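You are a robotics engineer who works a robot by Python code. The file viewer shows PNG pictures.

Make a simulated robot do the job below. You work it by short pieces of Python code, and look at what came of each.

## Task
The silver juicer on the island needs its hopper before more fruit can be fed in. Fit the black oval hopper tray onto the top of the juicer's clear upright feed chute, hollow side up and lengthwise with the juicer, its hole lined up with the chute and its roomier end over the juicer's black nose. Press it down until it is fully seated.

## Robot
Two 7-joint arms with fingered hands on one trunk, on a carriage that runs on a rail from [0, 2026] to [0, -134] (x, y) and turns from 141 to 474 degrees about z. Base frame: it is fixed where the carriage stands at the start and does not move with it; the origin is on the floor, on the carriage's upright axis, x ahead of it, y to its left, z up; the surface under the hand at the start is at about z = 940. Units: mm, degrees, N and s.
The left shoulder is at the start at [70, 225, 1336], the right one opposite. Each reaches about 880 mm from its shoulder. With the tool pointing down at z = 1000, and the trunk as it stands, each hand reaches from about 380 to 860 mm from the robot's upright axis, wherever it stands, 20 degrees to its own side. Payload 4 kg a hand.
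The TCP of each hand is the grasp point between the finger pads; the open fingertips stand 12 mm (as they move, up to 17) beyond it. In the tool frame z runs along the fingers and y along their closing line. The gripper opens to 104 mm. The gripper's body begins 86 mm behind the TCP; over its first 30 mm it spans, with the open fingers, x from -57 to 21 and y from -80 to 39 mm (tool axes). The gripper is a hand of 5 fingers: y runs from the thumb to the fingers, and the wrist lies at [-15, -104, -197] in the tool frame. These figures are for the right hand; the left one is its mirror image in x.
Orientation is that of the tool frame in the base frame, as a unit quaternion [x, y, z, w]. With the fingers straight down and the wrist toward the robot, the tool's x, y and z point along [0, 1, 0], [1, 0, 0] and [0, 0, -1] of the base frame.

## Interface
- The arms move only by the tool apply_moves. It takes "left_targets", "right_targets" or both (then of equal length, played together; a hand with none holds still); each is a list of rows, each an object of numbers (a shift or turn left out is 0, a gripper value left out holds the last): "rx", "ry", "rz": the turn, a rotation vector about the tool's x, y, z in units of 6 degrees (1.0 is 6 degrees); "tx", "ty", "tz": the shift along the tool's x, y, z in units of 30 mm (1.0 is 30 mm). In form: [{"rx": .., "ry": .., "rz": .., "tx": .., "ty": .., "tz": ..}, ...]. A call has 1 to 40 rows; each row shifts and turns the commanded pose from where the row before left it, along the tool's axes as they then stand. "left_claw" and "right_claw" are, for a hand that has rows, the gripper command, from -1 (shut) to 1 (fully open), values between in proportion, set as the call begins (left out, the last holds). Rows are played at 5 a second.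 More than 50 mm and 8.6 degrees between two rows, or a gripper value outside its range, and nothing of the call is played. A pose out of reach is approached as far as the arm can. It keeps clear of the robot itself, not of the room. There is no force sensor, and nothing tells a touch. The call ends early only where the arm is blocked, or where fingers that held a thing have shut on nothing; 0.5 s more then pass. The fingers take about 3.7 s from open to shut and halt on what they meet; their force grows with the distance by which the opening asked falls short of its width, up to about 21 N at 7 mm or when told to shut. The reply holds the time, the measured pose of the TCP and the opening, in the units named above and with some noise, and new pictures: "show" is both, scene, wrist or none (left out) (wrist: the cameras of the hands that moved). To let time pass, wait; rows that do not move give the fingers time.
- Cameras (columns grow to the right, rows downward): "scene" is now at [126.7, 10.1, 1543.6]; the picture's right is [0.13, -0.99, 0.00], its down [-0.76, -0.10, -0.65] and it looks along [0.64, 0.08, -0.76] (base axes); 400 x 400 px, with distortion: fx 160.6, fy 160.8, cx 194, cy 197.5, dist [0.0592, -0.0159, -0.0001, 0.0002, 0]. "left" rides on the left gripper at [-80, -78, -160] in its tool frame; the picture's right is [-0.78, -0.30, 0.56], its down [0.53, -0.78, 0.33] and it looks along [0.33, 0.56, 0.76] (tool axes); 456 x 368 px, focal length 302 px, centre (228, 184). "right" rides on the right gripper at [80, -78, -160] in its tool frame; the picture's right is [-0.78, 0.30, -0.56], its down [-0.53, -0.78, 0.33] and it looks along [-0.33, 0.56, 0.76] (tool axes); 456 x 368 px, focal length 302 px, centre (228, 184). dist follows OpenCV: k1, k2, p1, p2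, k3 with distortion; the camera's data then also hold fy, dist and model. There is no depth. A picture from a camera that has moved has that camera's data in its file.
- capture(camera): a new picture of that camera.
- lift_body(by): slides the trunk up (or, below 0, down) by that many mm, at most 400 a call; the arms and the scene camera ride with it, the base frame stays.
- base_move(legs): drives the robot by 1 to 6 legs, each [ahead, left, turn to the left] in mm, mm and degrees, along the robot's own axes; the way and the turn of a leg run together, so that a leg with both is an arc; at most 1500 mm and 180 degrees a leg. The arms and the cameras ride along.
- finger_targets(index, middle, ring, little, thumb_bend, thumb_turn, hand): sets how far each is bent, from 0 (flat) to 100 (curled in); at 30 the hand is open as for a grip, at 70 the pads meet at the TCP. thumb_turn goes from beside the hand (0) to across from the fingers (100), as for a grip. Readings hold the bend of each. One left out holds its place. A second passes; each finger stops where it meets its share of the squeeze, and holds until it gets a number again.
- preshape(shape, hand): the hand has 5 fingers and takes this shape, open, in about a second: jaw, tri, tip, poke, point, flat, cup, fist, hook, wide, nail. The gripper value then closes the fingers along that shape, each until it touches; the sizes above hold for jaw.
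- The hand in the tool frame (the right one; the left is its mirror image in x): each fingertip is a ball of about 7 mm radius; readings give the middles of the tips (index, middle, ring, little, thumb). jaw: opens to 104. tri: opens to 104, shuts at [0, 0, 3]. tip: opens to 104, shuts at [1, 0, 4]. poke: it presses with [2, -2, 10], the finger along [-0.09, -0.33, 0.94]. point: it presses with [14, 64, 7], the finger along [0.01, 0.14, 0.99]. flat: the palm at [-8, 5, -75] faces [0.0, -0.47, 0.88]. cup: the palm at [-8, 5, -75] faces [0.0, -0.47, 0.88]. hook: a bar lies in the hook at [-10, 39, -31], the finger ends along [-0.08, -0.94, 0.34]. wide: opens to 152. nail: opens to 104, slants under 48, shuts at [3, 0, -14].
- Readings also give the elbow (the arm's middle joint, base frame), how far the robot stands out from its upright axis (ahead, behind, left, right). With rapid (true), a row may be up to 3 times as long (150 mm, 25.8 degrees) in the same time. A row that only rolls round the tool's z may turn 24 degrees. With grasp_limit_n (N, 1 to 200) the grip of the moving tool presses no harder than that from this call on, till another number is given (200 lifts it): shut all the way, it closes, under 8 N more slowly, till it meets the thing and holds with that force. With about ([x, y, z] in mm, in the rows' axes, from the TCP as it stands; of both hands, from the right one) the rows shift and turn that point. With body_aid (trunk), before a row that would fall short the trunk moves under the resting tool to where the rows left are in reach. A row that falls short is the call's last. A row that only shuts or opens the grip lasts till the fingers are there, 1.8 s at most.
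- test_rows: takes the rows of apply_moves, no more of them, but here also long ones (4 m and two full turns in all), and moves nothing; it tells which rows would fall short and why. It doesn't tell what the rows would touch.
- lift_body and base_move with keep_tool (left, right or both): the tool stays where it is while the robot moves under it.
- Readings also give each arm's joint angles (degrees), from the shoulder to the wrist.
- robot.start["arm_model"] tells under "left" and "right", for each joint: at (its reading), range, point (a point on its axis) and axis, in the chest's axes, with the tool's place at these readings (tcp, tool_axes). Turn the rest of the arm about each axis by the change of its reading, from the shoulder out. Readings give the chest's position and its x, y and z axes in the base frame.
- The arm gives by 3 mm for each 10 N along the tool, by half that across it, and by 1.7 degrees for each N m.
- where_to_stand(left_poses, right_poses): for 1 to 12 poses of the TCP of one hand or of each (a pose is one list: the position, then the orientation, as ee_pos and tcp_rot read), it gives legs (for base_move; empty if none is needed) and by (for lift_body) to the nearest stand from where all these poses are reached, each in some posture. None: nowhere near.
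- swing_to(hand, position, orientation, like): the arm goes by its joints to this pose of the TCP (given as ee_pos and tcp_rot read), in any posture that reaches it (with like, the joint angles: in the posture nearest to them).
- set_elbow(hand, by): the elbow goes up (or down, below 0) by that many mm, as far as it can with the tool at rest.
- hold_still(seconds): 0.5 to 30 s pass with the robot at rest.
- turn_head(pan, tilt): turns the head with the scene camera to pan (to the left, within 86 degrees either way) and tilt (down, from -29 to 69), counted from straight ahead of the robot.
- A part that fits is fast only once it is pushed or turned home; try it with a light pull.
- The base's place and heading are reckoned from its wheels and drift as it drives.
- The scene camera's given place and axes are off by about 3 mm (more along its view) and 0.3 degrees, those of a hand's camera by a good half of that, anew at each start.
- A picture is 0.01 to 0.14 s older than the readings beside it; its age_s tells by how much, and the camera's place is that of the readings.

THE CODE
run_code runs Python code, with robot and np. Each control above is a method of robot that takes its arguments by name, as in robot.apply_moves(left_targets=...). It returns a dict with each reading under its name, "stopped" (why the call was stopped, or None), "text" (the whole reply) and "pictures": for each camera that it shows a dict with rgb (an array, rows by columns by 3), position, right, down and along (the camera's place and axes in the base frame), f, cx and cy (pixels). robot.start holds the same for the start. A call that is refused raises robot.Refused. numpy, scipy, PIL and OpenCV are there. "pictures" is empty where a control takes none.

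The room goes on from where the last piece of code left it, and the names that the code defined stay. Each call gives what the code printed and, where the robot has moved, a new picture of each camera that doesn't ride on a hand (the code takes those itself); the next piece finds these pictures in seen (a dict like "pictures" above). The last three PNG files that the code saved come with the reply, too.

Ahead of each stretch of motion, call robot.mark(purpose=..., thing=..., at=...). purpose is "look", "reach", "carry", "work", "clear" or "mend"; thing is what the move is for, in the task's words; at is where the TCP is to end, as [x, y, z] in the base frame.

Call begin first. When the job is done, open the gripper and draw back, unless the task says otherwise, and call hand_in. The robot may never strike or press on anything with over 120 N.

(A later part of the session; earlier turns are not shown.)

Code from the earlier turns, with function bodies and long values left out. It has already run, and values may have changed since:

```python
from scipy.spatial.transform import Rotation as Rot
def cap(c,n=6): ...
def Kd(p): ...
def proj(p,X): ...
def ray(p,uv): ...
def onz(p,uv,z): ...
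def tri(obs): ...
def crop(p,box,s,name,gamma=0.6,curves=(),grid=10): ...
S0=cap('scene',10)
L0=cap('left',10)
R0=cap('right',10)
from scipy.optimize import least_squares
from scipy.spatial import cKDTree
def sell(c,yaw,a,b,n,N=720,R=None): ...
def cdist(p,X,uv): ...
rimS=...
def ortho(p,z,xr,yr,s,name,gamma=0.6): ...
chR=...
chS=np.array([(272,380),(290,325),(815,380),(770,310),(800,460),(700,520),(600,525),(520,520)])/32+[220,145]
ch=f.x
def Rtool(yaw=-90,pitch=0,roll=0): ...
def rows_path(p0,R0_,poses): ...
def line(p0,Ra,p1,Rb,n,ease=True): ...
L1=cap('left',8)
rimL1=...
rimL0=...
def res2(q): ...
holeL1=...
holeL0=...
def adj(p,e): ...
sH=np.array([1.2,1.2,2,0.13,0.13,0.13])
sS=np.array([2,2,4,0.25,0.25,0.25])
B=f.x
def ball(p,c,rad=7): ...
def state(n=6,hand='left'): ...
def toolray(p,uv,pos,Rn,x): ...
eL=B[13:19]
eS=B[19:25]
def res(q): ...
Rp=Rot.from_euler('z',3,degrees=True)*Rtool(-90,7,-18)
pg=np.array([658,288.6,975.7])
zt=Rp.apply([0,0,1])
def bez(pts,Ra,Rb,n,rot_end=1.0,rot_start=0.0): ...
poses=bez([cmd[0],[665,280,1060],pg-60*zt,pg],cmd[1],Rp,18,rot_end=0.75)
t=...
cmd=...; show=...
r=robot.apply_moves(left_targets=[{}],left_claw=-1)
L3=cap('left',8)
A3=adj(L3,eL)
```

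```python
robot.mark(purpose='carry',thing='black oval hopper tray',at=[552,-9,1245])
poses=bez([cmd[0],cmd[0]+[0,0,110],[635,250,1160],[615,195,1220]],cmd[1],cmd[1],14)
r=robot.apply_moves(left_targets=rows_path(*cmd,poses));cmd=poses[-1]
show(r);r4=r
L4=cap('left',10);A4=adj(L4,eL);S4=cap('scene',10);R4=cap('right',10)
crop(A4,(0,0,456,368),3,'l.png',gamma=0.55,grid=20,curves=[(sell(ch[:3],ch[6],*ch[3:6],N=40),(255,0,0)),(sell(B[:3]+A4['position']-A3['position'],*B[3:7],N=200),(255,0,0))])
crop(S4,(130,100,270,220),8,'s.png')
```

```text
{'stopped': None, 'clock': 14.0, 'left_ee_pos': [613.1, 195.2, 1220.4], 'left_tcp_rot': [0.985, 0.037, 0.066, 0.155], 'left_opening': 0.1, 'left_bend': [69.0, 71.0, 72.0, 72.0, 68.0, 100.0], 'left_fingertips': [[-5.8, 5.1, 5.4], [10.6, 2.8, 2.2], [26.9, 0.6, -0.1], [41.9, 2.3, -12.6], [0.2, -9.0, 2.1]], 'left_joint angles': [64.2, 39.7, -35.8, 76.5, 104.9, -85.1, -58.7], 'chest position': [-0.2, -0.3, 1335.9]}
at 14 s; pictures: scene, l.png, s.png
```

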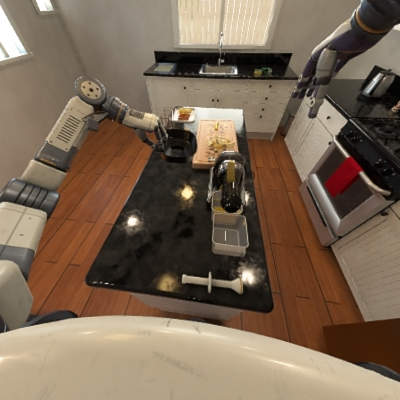

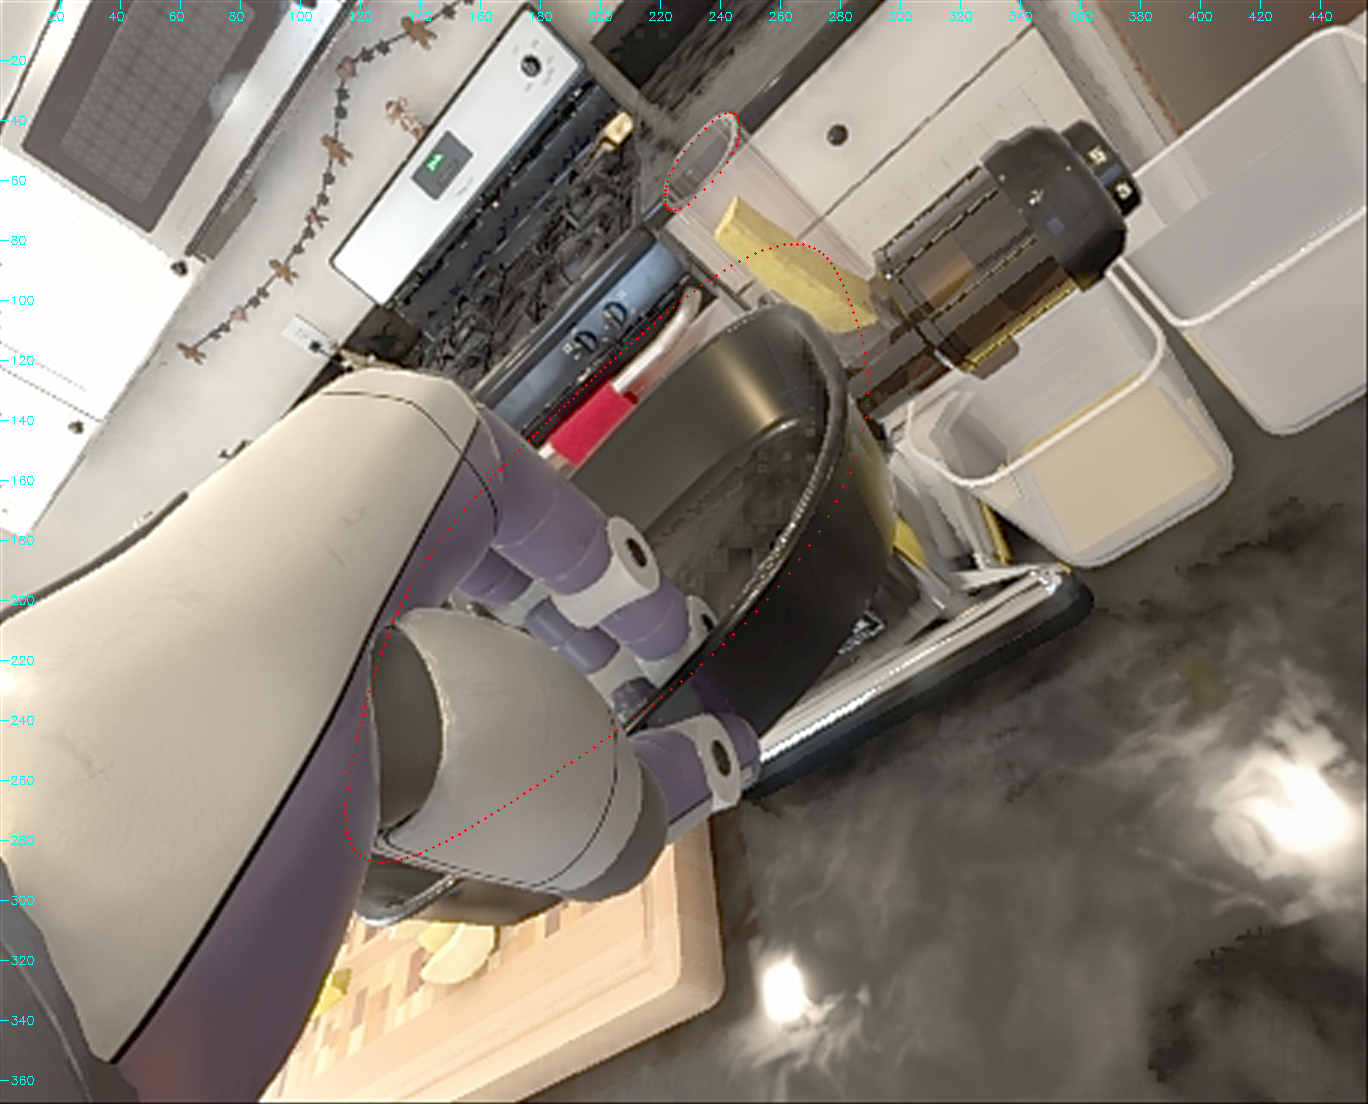

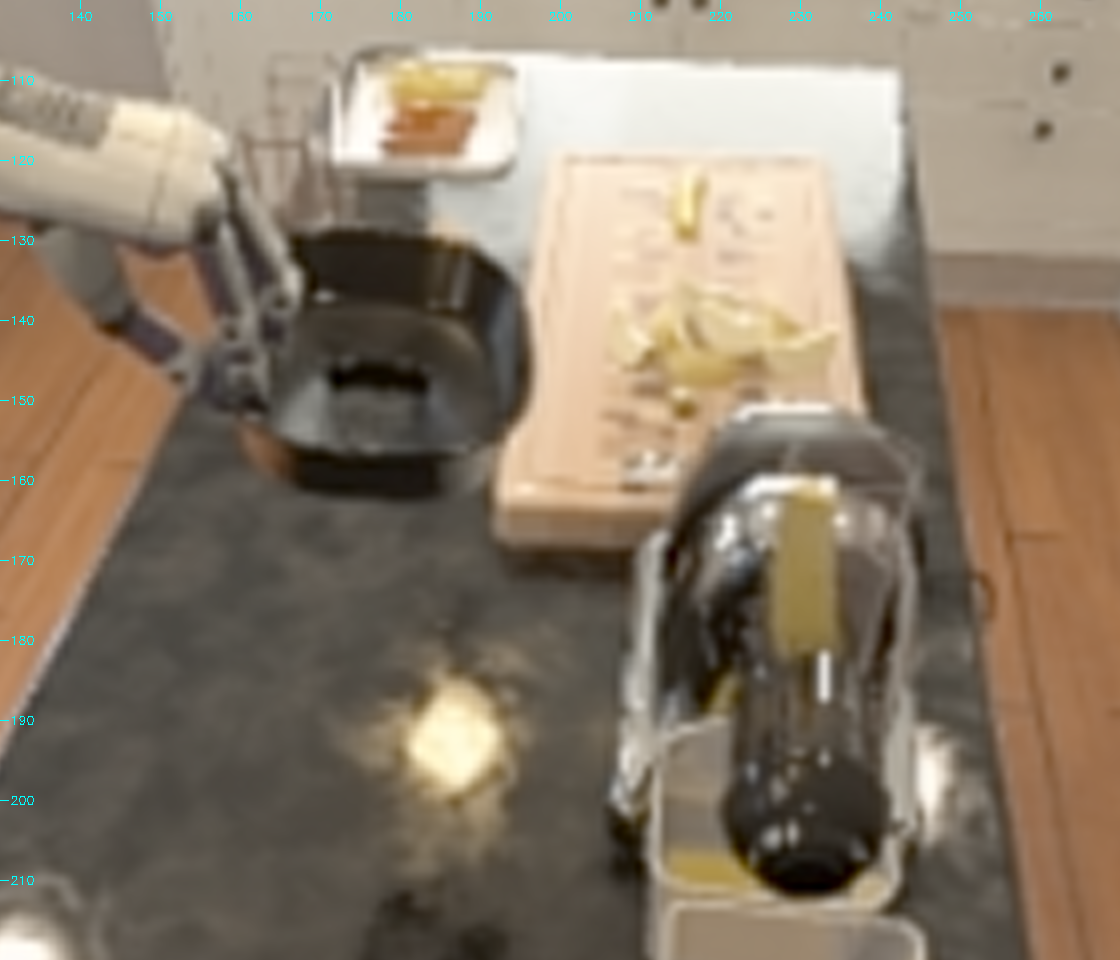

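```python
crop(A4,(105,90,315,320),6,'l.png',gamma=0.5,grid=10)
crop(A4,(210,25,275,90),16,'l2.png',gamma=0.9,grid=5)
crop(S4,(150,120,205,170),20,'s.png',grid=5)
```

```text
at 14 s; pictures: l.png, l2.png, s.png
```

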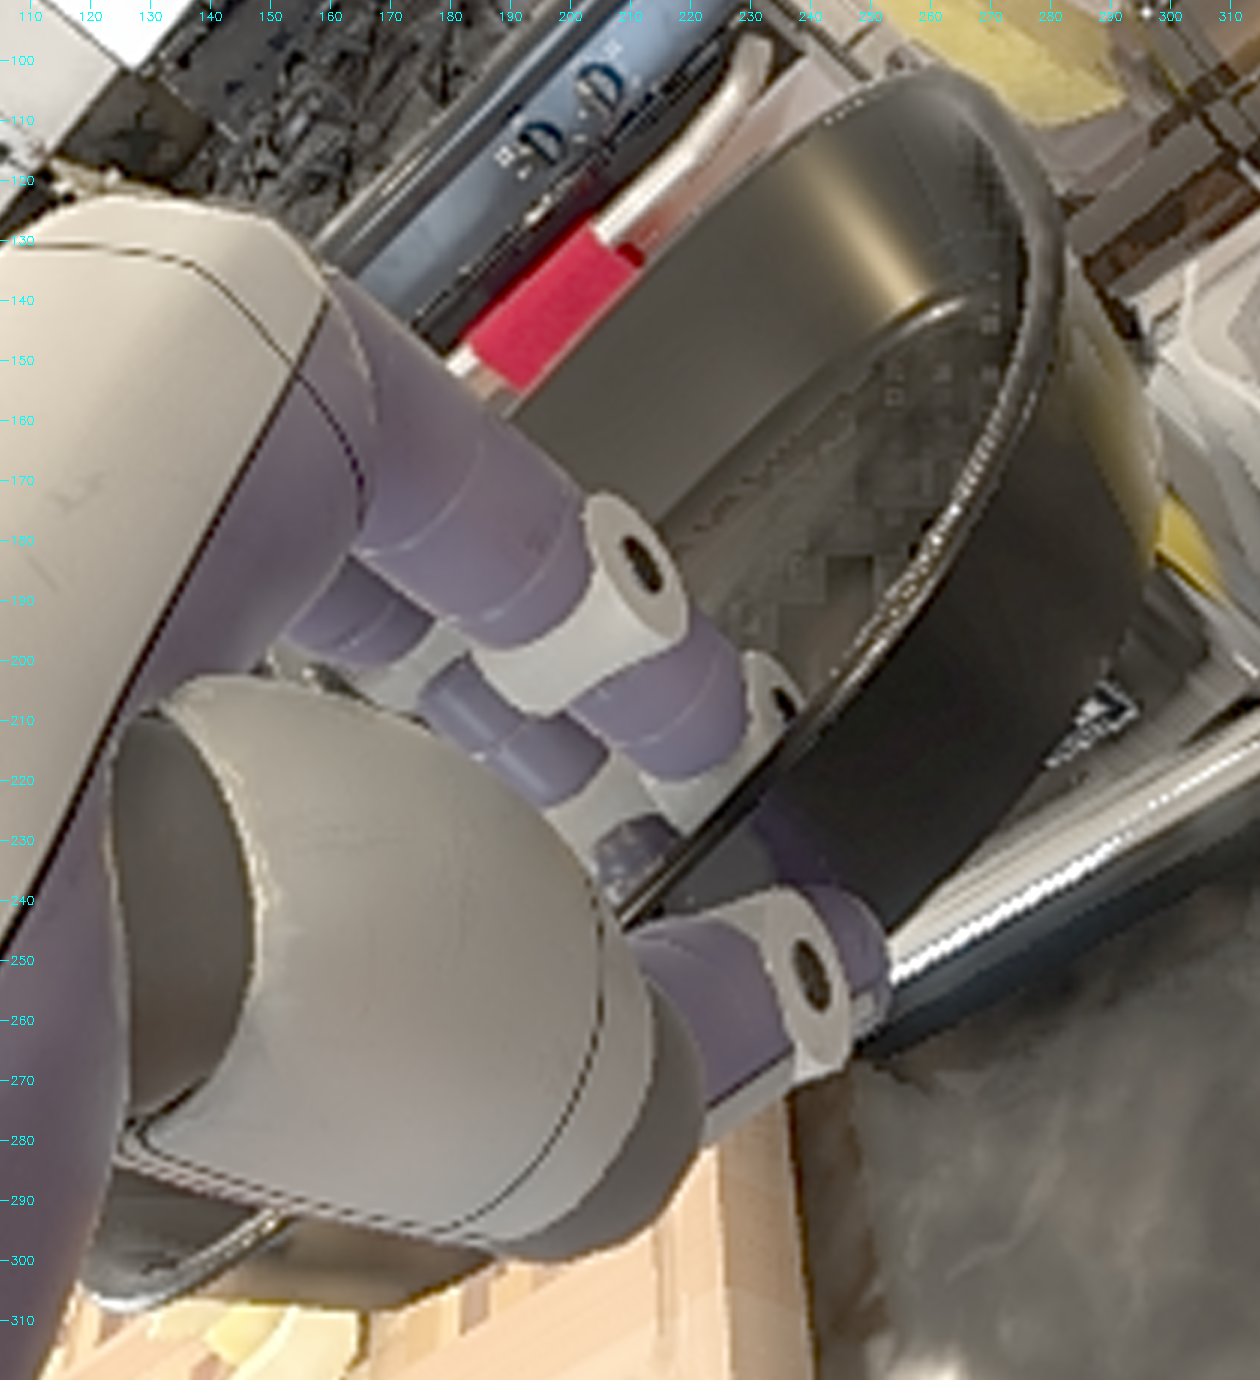

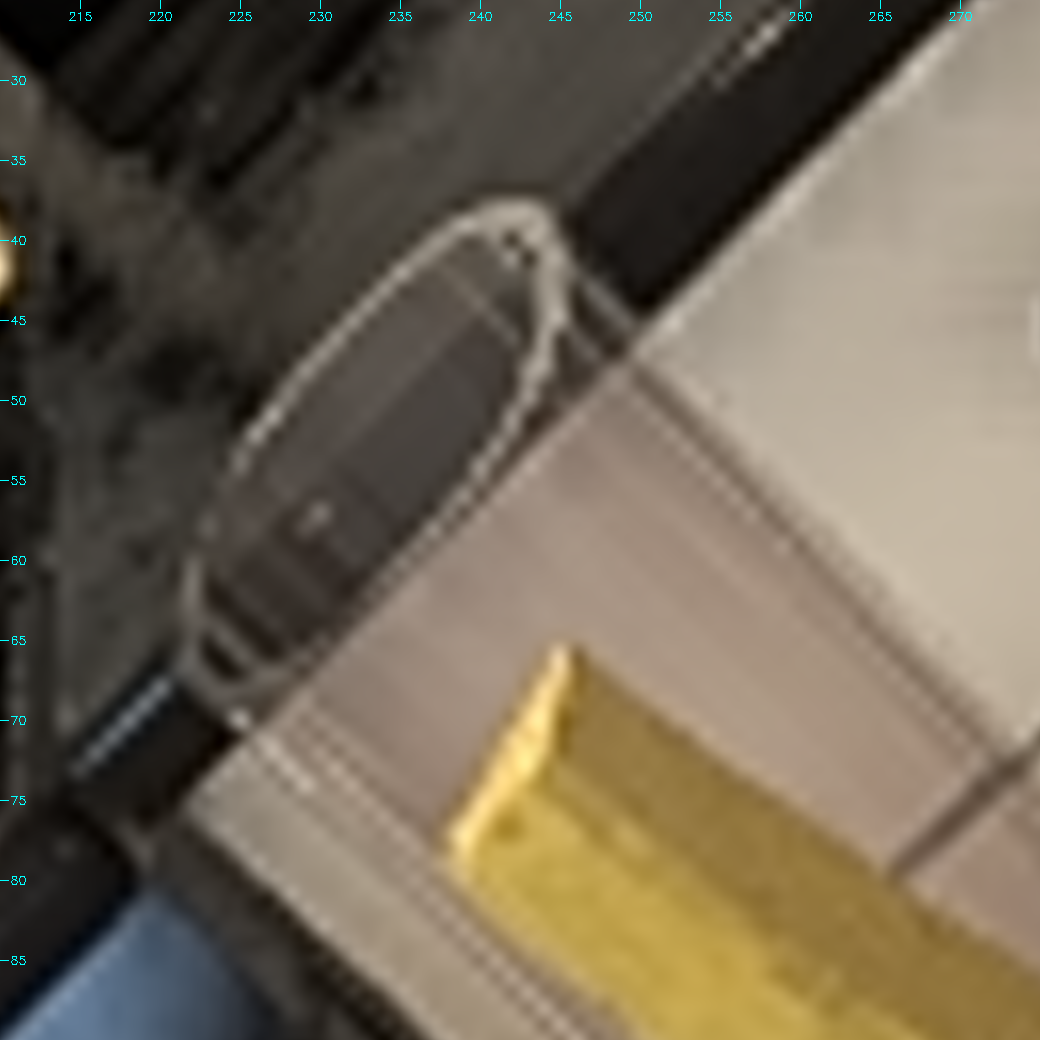

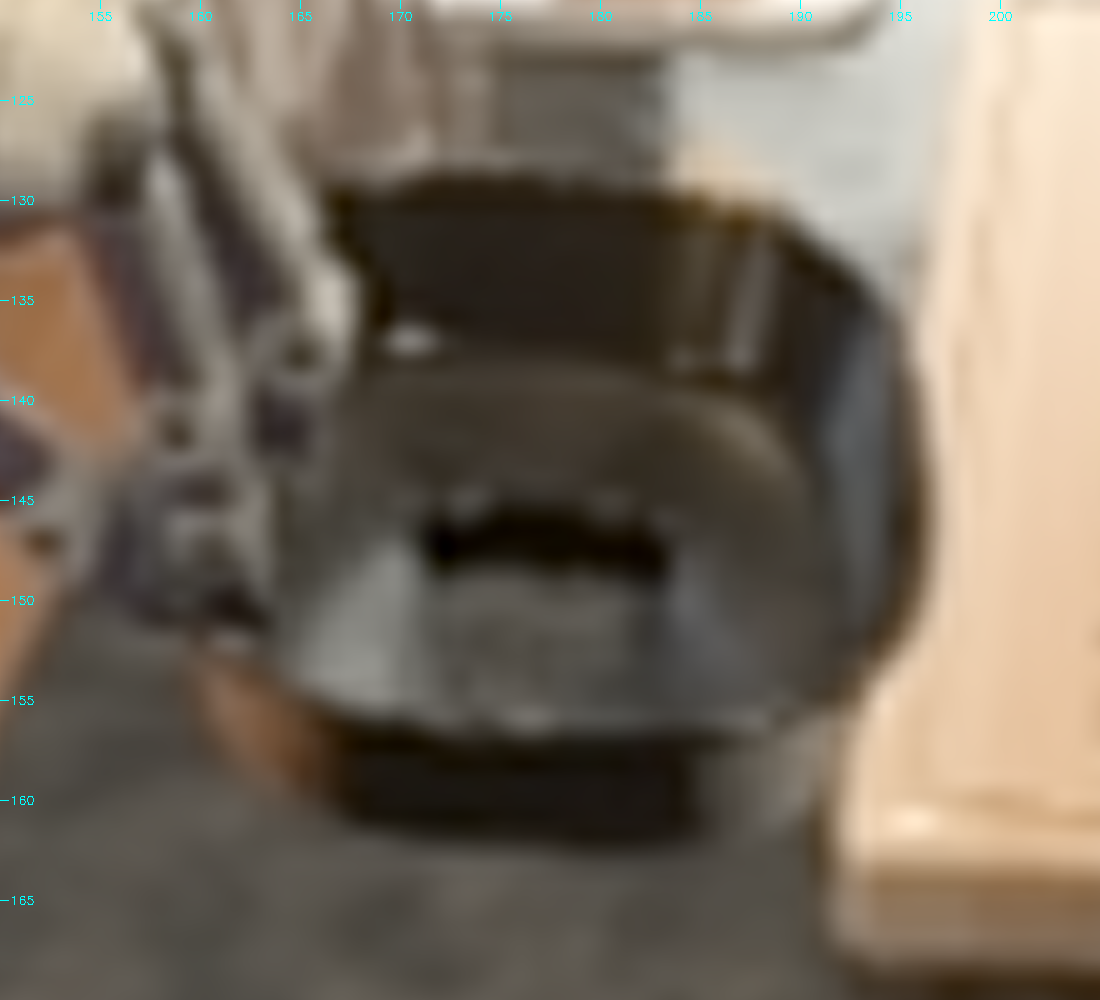

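```python
def tdist(p,X,uv,rad):
    U=proj(p,X); d,i=cKDTree(U).query(uv)
    T=U[(i+1)%len(U)]-U[i-1];T/=np.linalg.norm(T,axis=1)[:,None]
    D=uv-U[i];s=D[:,0]*T[:,1]-D[:,1]*T[:,0]
    area=np.sum(U[:,0]*np.roll(U[:,1],-1)-U[:,1]*np.roll(U[:,0],-1))
    s=s*np.sign(area)
    return s-rad*p['f']/((X[i]-p['position'])@p['along'])
rimL4=np.array([(505,410),(570,342),(645,270),(720,200),(790,140),(850,97),(900,74),(935,69),(975,80),(1015,118),(1045,170),(1063,230),(1065,300),(1052,370),(1022,440),(980,515),(930,592),(870,670),(810,740),(740,815),(670,886),(625,928),(280,1227),(220,1272),(170,1301),(125,1313),(90,1302)])/6+[105,90]
rimS4=np.array([(450,160),(560,168),(680,186),(770,205),(850,265),(900,330),(930,440),(935,540),(915,635),(860,695),(770,728),(650,738),(520,735),(400,727)])/20+[150,120]
chL4=np.array([(520,196),(460,213),(400,258),(340,315),(280,380),(232,450),(198,525),(180,600),(183,670),(225,703),(285,688),(345,640),(410,578),(470,505),(520,432),(556,352),(570,280),(558,220)])/16+[210,25]
def HR(a): return Rot.from_euler('xyz',a,degrees=True)
def hrim(g,c,a,N=720): return sell(c,0,g[0],g[1],g[2],N=N,R=HR(a))
def hhole(g,c,a,N=720): return sell(c+HR(a).apply([g[3],0,g[4]]),0,g[5],g[6],g[7],N=N,R=HR(a))
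def res(q):
    g=q[:8];eL=q[8:14];eS=q[14:20];eR=q[20:26];t=q[26:30];h=q[30:36];c=q[36:43]
    X=hrim(g,t[:3],[0,0,t[3]]);H=hhole(g,t[:3],[0,0,t[3]]);X4=hrim(g,h[:3],h[3:]);C=sell(c[:3],c[3],*c[4:7])
    a,b,s=adj(L0,eL),adj(L1,eL),adj(S0,eS);a4=adj(L4,eL)
    return np.r_[tdist(a,X,rimL0,1.8)/1,tdist(b,X,rimL1,1.8)/0.8,tdist(s,X,rimS,1)/0.8,cdist(a,H,holeL0)/0.8,cdist(b,H,holeL1)/0.6,
      tdist(a4,X4,rimL4,1.8)/0.8,tdist(adj(S4,eS),X4,rimS4,1.8)/0.8,cdist(a4,C,chL4)/0.7,cdist(adj(R0,eR),C,chR)/0.7,cdist(s,C,chS)/0.8,eL/sH,eS/sS,eR/sH]
q0=np.r_[95,68.6,3,12.9,-35.8,18.9,25.4,2.42,eL,eS,np.zeros(6),B[:4],645,135,1228,5,3,4,ch[:3],0,ch[3:6]]
f=least_squares(res,q0);sd=np.sqrt(np.diag(np.linalg.inv(f.jac.T@f.jac)));Q=f.x
for n,s in dict(g=slice(0,8),eL=slice(8,14),eS=slice(14,20),eR=slice(20,26),t=slice(26,30),h=slice(30,36),c=slice(36,43)).items(): print(n,Q[s].round(2),sd[s].round(2))
print(np.std(f.fun))
g=Q[:8];eL=Q[8:14];eS=Q[14:20];eR=Q[20:26];h4=Q[30:36];C=Q[36:43]
A4=adj(L4,eL)
print(tdist(A4,hrim(g,h4[:3],h4[3:]),rimL4,1.8).round(1))
crop(A4,(105,20,315,320),4,'l.png',gamma=0.5,grid=20,curves=[(hrim(g,h4[:3],h4[3:],200),(255,0,0)),(sell(C[:3],*C[3:],N=40),(255,0,0))])
crop(adj(S4,eS),(150,120,205,170),16,'s.png',grid=5,curves=[(hrim(g,h4[:3],h4[3:],200),(255,0,0)),(hhole(g,h4[:3],h4[3:],60),(255,0,0))])
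```

```text
g [ 94.56  68.51   2.99  12.9  -34.57  18.81  25.26   2.43] [0.55 0.44 0.04 0.6  0.89 0.28 0.3  0.12]
eL [-0.96  0.71  1.18 -0.12  0.02  0.05] [0.92 0.84 1.31 0.1  0.1  0.11]
eS [-0.36 -0.66 -0.62  0.28 -0.16  0.1 ] [1.67 1.62 2.9  0.15 0.15 0.2 ]
eR [ 0.48 -0.12  0.94  0.01  0.04  0.  ] [1.1  0.9  1.68 0.12 0.12 0.13]
t [686.   226.77 994.5    0.26] [0.59 0.5  1.75 0.29]
h [ 652.98  139.11 1228.95    6.95    1.04    9.59] [0.85 1.05 1.38 0.25 0.32 0.7 ]
c [ 593.01  -72.57 1221.49   -0.56   20.98   28.33    2.45] [0.76 1.26 1.28 1.53 0.27 0.43 0.15]
0.44351409584975837
[ 0.8  0.6 -0.1 -0.4 -0.4 -0.2 -0.2 -0.3 -0.2  0.4  0.2 -0.2 -0.1  0.4  0.1 -0.2 -0.1 -0.1 -0.2 -0.2 -0.  -0.1 -0.2  0.2  0.5  0.2 -0.8]
at 14 s; pictures: l.png, s.png
```

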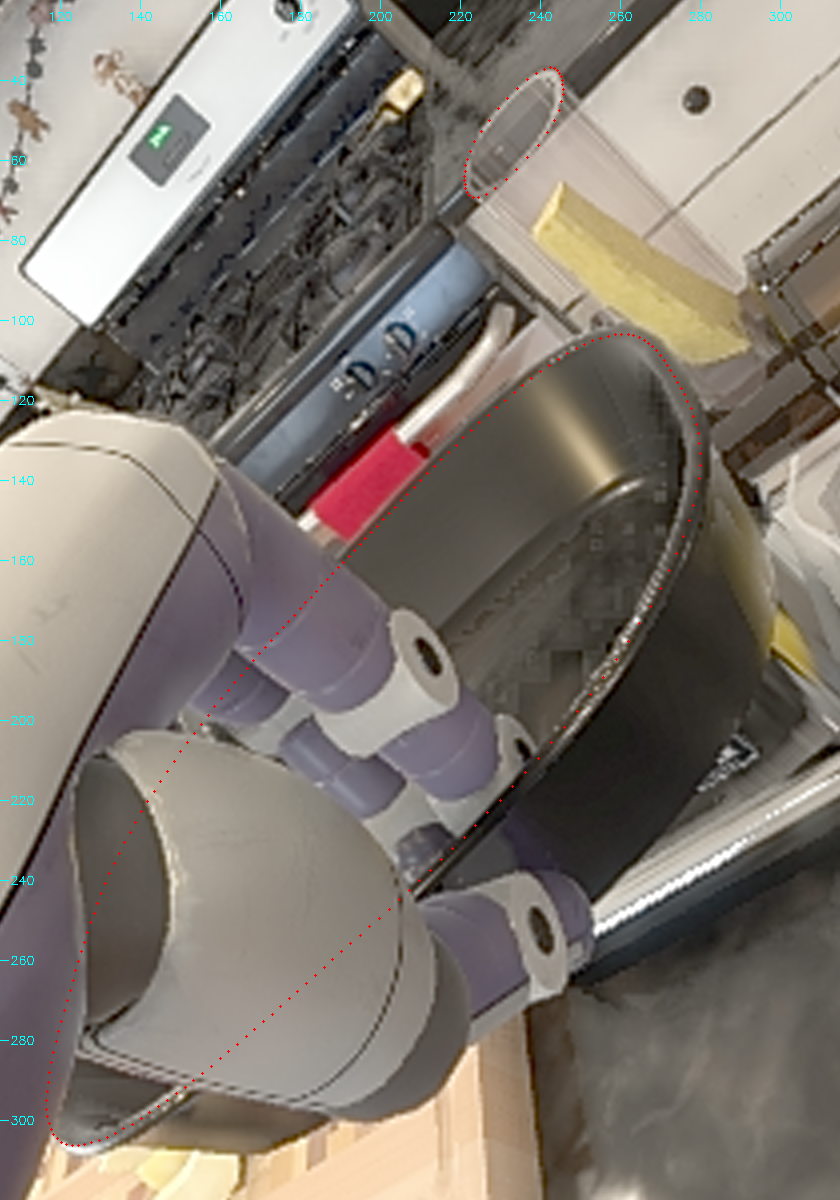

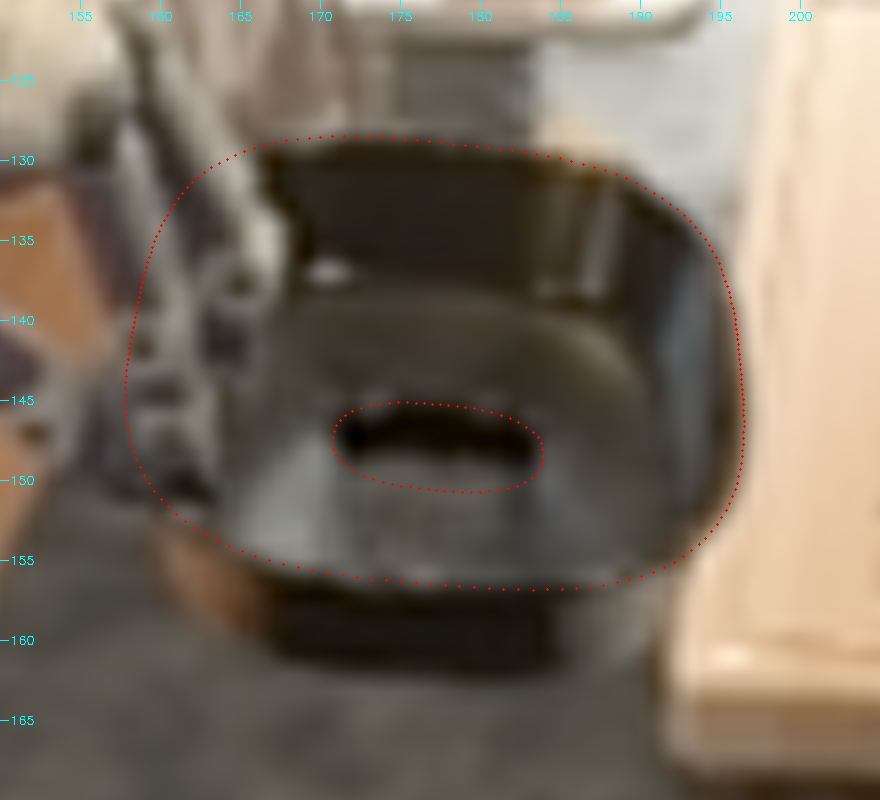

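```python
def hand_for(cmd,h,c_des,a_des=(0,0,0)):
    D=HR(a_des)*HR(h[3:]).inv()
    return np.array(c_des)+D.apply(cmd[0]-h[:3]),D*cmd[1]
tg=hand_for(cmd,h4,[C[0]-g[3],C[1],C[2]+54+11]);print(tg[0])
poses=bez([cmd[0],[600,155,1305],tg[0]+[5,25,28],tg[0]],cmd[1],tg[1],16,rot_end=0.8)
print([p_.round(0).tolist() for p_,_ in poses])
t=robot.test_rows(left_targets=rows_path(*cmd,poses+[(tg[0]-[0,0,35],tg[1])]))['text'];print(t)
if t.startswith('every row'):
    robot.mark(purpose='carry',thing='black oval hopper tray',at=(tg[0]-[0,0,24]).tolist())
    r=robot.apply_moves(left_targets=rows_path(*cmd,poses));cmd=poses[-1];show(r)
    L5=cap('left',10);S5=cap('scene',10);R5=cap('right',10)
    h=np.r_[C[0]-g[3],C[1],C[2]+65,0,0,0]
    def cv(h): return [(hrim(g,h[:3],h[3:],200),(255,0,0)),(hhole(g,h[:3],h[3:],60),(255,0,0)),(sell(C[:3],*C[3:],N=60),(0,255,0))]
    crop(adj(L5,eL),(105,90,315,320),6,'l.png',gamma=0.5,grid=10,curves=cv(h))
    crop(adj(R5,eR),(0,90,180,330),6,'r.png',gamma=0.5,grid=10,curves=cv(h))
    crop(adj(S5,eS),(200,110,280,180),14,'s.png',grid=5,curves=cv(h))
```

```text
[ 552.14340836  -12.72676485 1269.658664  ]
[[613.0, 191.0, 1228.0], [611.0, 184.0, 1238.0], [608.0, 175.0, 1249.0], [604.0, 162.0, 1260.0], [598.0, 146.0, 1269.0], [593.0, 127.0, 1277.0], [586.0, 107.0, 1283.0], [580.0, 86.0, 1287.0], [574.0, 64.0, 1289.0], [568.0, 45.0, 1288.0], [563.0, 28.0, 1286.0], [559.0, 13.0, 1283.0], [556.0, 3.0, 1279.0], [554.0, -5.0, 1276.0], [553.0, -10.0, 1272.0], [552.0, -13.0, 1270.0]]
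every row is in reach
left fingertips at the last pose, as now bent (base frame): [[546.0, -19.0, 1232.0], [562.0, -17.0, 1235.0], [578.0, -15.0, 1240.0], [591.0, -11.0, 1254.0], [552.0, -5.0, 1230.0]]
{'stopped': None, 'clock': 17.6, 'left_ee_pos': [551.1, -13.2, 1271.7], 'left_tcp_rot': [0.973, -0.042, 0.062, 0.218], 'left_opening': 0.1, 'left_bend': [68.0, 71.0, 71.0, 72.0, 68.0, 100.0], 'left_fingertips': [[-4.8, 4.1, 4.8], [10.4, 3.4, 4.4], [26.9, 0.6, -0.1], [41.8, 1.9, -12.4], [0.2, -9.0, 2.1]], 'left_joint angles': [66.7, 23.7, -41.0, 90.0, 100.5, -74.4, -42.4], 'chest position': [-0.1, -0.2, 1335.6]}
at 18 s; pictures: scene, l.png, r.png, s.png
```

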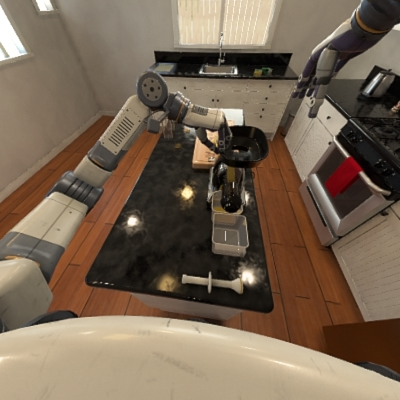

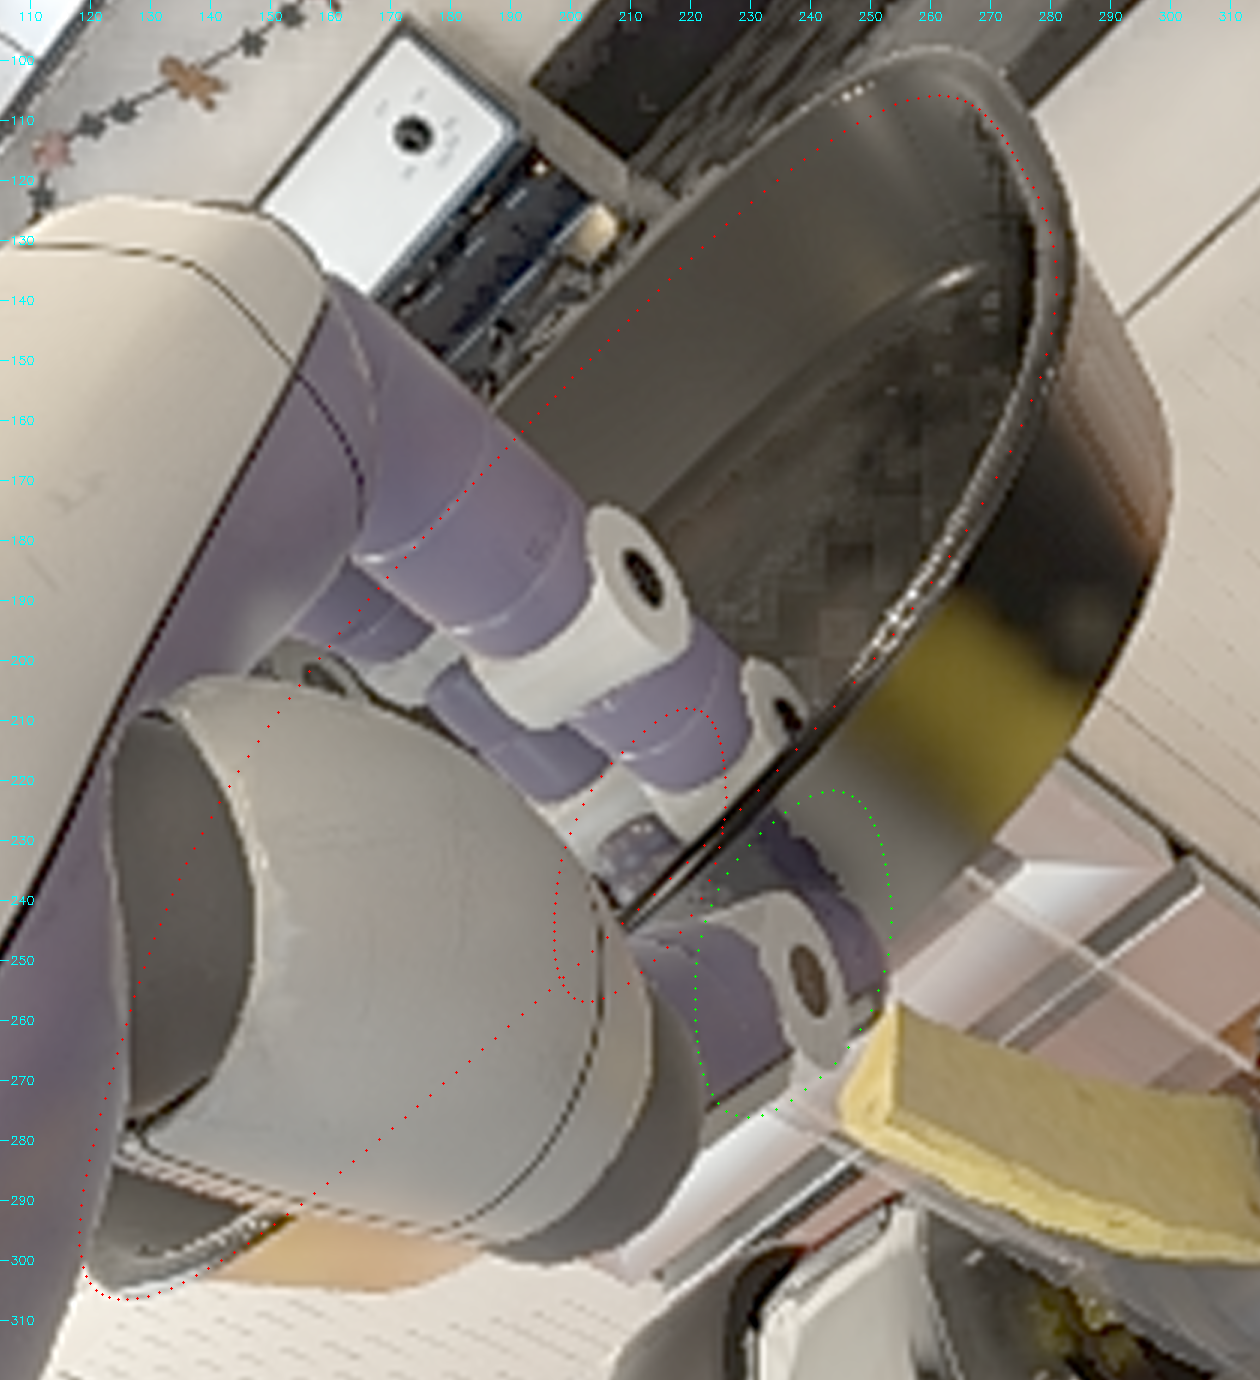

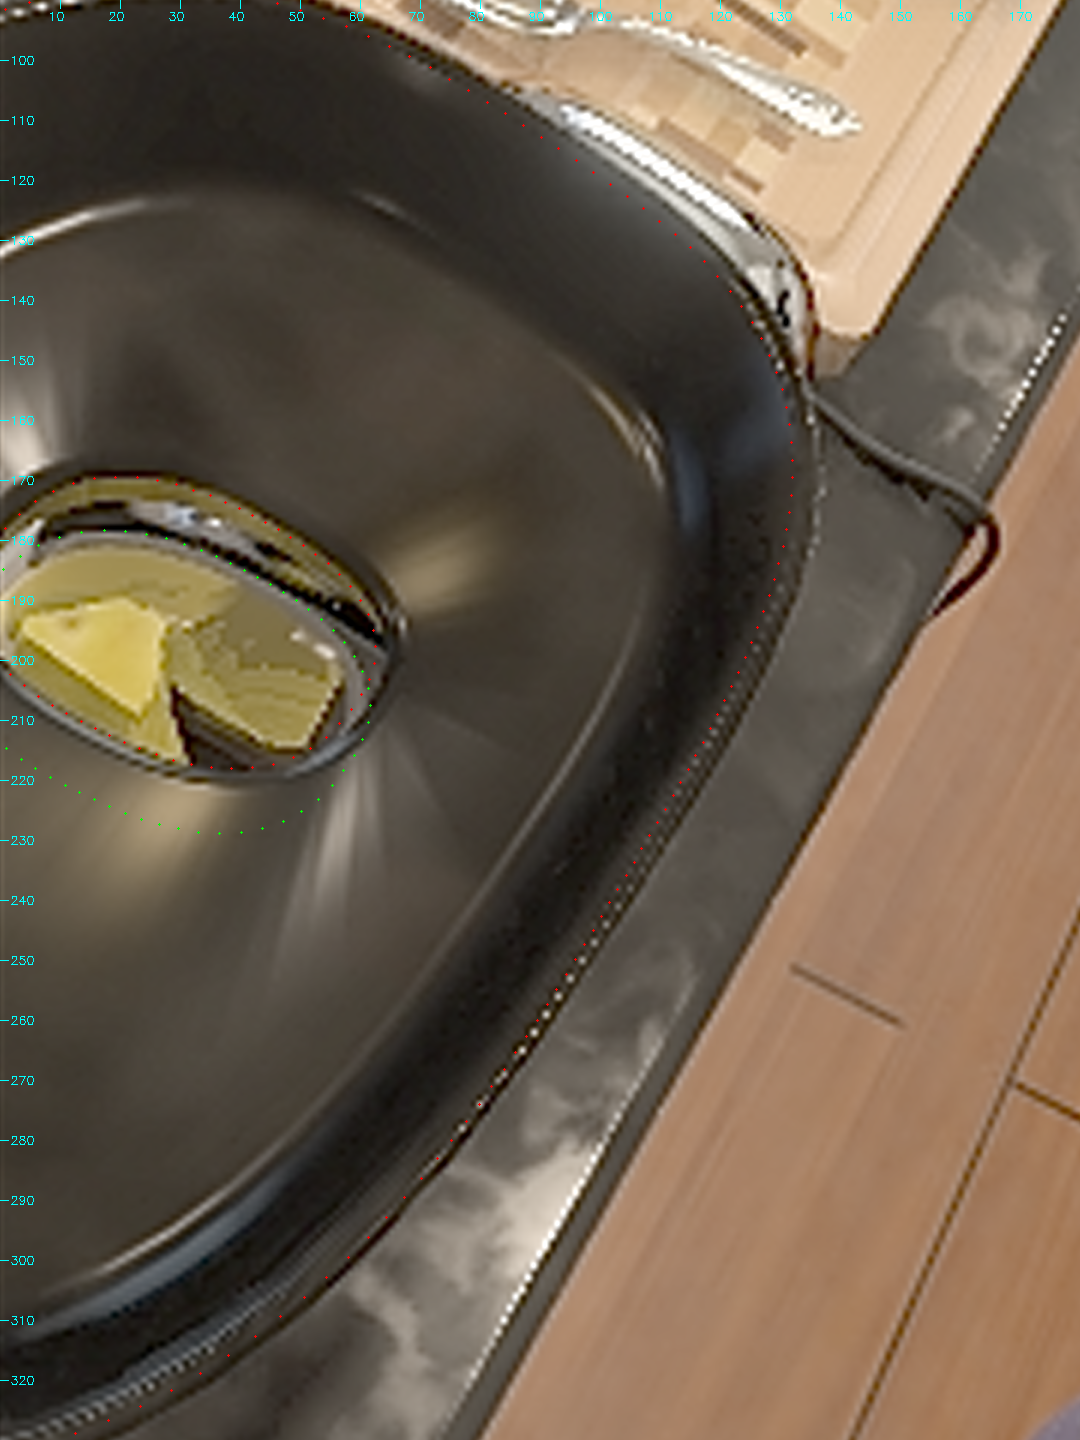

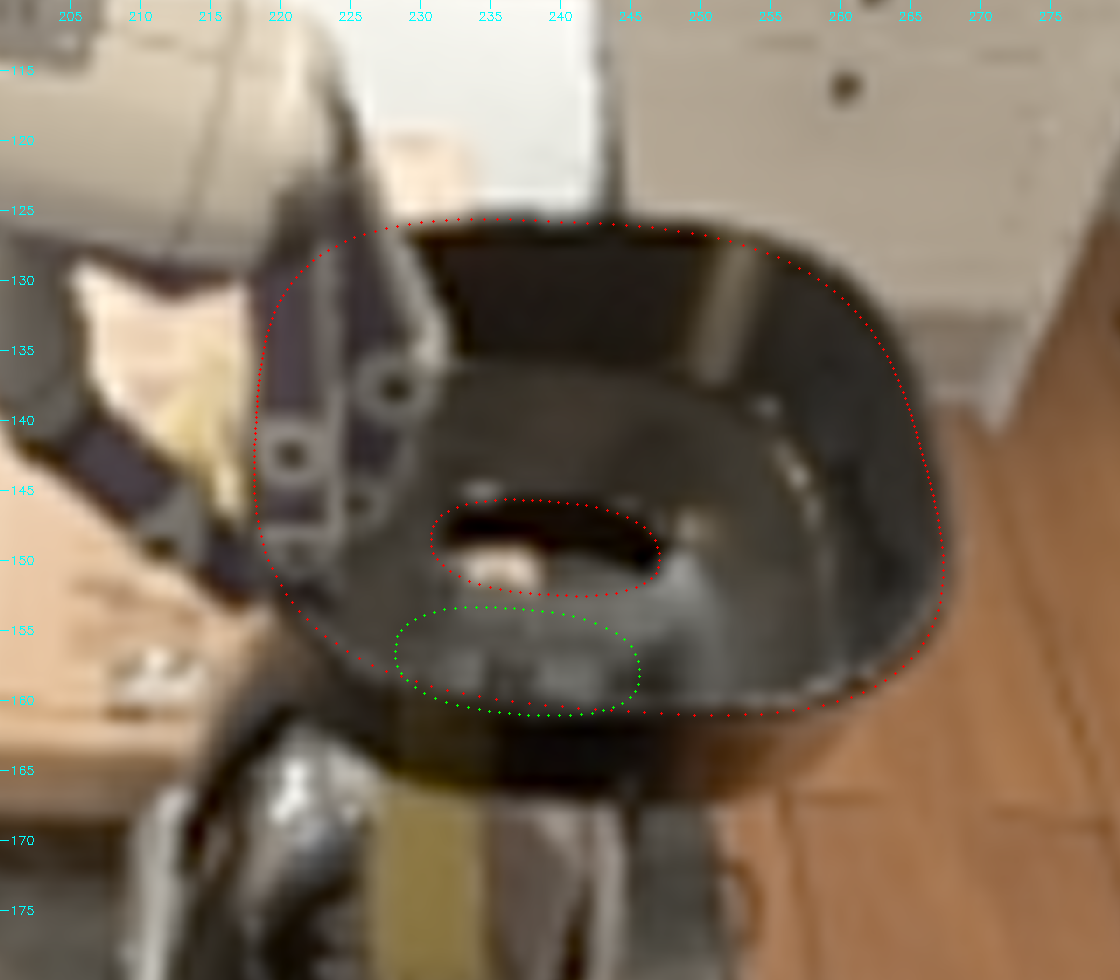

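```python
rimL5=np.array([(495,400),(560,333),(630,258),(700,194),(770,133),(840,83),(895,53),(940,44),(985,58),(1025,100),(1055,155),(1074,220),(1077,290),(1064,365),(1035,435),(995,510),(945,585),(885,665),(820,738),(745,815),(680,880),(628,929),(290,1219),(225,1263),(175,1289),(130,1301),(95,1291)])/6+[105,90]
rimR5=np.array([(345,2),(420,33),(490,73),(560,116),(630,166),(700,226),(760,292),(798,360),(820,430),(823,500),(811,575),(780,650),(735,735),(685,820),(630,910),(575,995),(515,1075),(450,1158),(385,1232),(320,1297),(240,1358),(160,1412)])/6+[0,90]
holeR5=np.array([(5,526),(55,487),(120,472),(190,479),(260,510),(330,557),(375,600),(390,650),(378,705),(340,747),(290,769),(225,774),(160,765),(100,742),(45,710),(5,676)])/6+[0,90]
rimS5=np.array([(420,230),(500,222),(600,219),(700,226),(790,245),(860,283),(905,340),(932,420),(948,500),(953,570),(938,635),(890,685),(820,703),(720,711),(620,709),(520,702)])/14+[200,110]
def resall(q):
    g=q[:8];eL=q[8:14];eS=q[14:20];eR=q[20:26];h=q[43:49]
    X=hrim(g,h[:3],h[3:]);H=hhole(g,h[:3],h[3:])
    return np.r_[res(q[:43]),tdist(adj(L5,eL),X,rimL5,1.8)/0.8,tdist(adj(R5,eR),X,rimR5,1.8)/0.8,cdist(adj(R5,eR),H,holeR5)/0.7,tdist(adj(S5,eS),X,rimS5,1.8)/0.8]
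f=least_squares(resall,np.r_[Q,h]);cov=np.linalg.inv(f.jac.T@f.jac);sd=np.sqrt(np.diag(cov));Q5=f.x
for n,s in dict(g=slice(0,8),eL=slice(8,14),eS=slice(14,20),eR=slice(20,26),t=slice(26,30),h4=slice(30,36),c=slice(36,43),h5=slice(43,49)).items(): print(n,Q5[s].round(2),sd[s].round(2))
print(np.std(f.fun),f.fun[-81:].round(1))
g=Q5[:8];eL=Q5[8:14];eS=Q5[14:20];eR=Q5[20:26];C=Q5[36:43];h5=Q5[43:49]
print('collar-chute',h5[:3]+HR(h5[3:]).apply([g[3],0,-54])-C[:3])
print(R0['position'],R5['position'],R0['along'],R5['along'])
crop(adj(R5,eR),(0,150,90,240),12,'r.png',gamma=0.5,grid=10,curves=cv(h5))
cc=[(sell(C[:3]-[0,0,d],*C[3:],N=60),(0,255,0)) for d in (20,50,80)]
crop(adj(L5,eL),(200,180,380,340),7,'l.png',gamma=0.7,grid=10,curves=cv(h5)+cc)
```

```text
g [ 95.53  69.07   2.97  13.22 -35.17  19.41  25.87   2.34] [0.41 0.32 0.03 0.43 0.85 0.22 0.23 0.09]
eL [-1.59  1.26  0.45  0.03  0.09  0.15] [0.85 0.8  1.1  0.09 0.1  0.1 ]
eS [-0.92 -0.24 -2.    0.35 -0.06 -0.03] [1.64 1.5  2.1  0.15 0.14 0.18]
eR [-0.33  0.62  0.87  0.04 -0.05 -0.05] [0.92 0.83 1.27 0.12 0.12 0.12]
t [686.81 226.31 993.25  -0.08] [0.51 0.46 1.52 0.27]
h4 [ 653.92  138.61 1229.      6.97    1.14    9.01] [0.77 0.98 1.26 0.23 0.31 0.68]
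c [ 591.62  -72.07 1222.18   -0.69   20.89   28.22    2.45] [0.61 1.03 1.19 1.53 0.26 0.42 0.15]
h5 [ 577.91  -71.88 1290.18   -1.32    0.32   -2.36] [0.67 0.96 1.09 0.21 0.2  0.34]
0.5711096912904029 [ 0.4  0.1  0.5 -0.2 -0.3 -0.5 -0.1 -0.1 -0.1  0.6  0.7  0.4  0.6  1.   0.4  0.2 -0.2 -0.3 -0.8 -1.2 -1.  -0.8  0.5  0.6  0.8  0.8 -0.1 -0.2  0.1  0.1  0.8
  0.6 -0.1 -0.5 -0.8 -0.2  0.3  0.8  0.1 -0.3 -0.2  0.2  0.4 -0.4 -0.5 -0.5 -0.3 -1.  -0.7 -0.3 -0.6 -0.6 -1.1 -0.6 -0.3 -1.4 -1.1 -1.9 -1.4 -0.1  0.5 -0.4
 -1.  -1.1 -1.  -1.6 -1.3 -0.7 -0.6 -0.2  0.1  0.1 -0.  -0.   0.2  0.6  0.7 -0.3 -0.7 -0.6 -0.4]
collar-chute [-0.85382972 -1.58248569 13.93508618]
[ 503.3 -112.3 1551.7] [ 503.5 -112.3 1551.6] [ 0.5551 -0.3354 -0.7611] [ 0.555  -0.3354 -0.7613]
at 18 s; pictures: r.png, l.png
```

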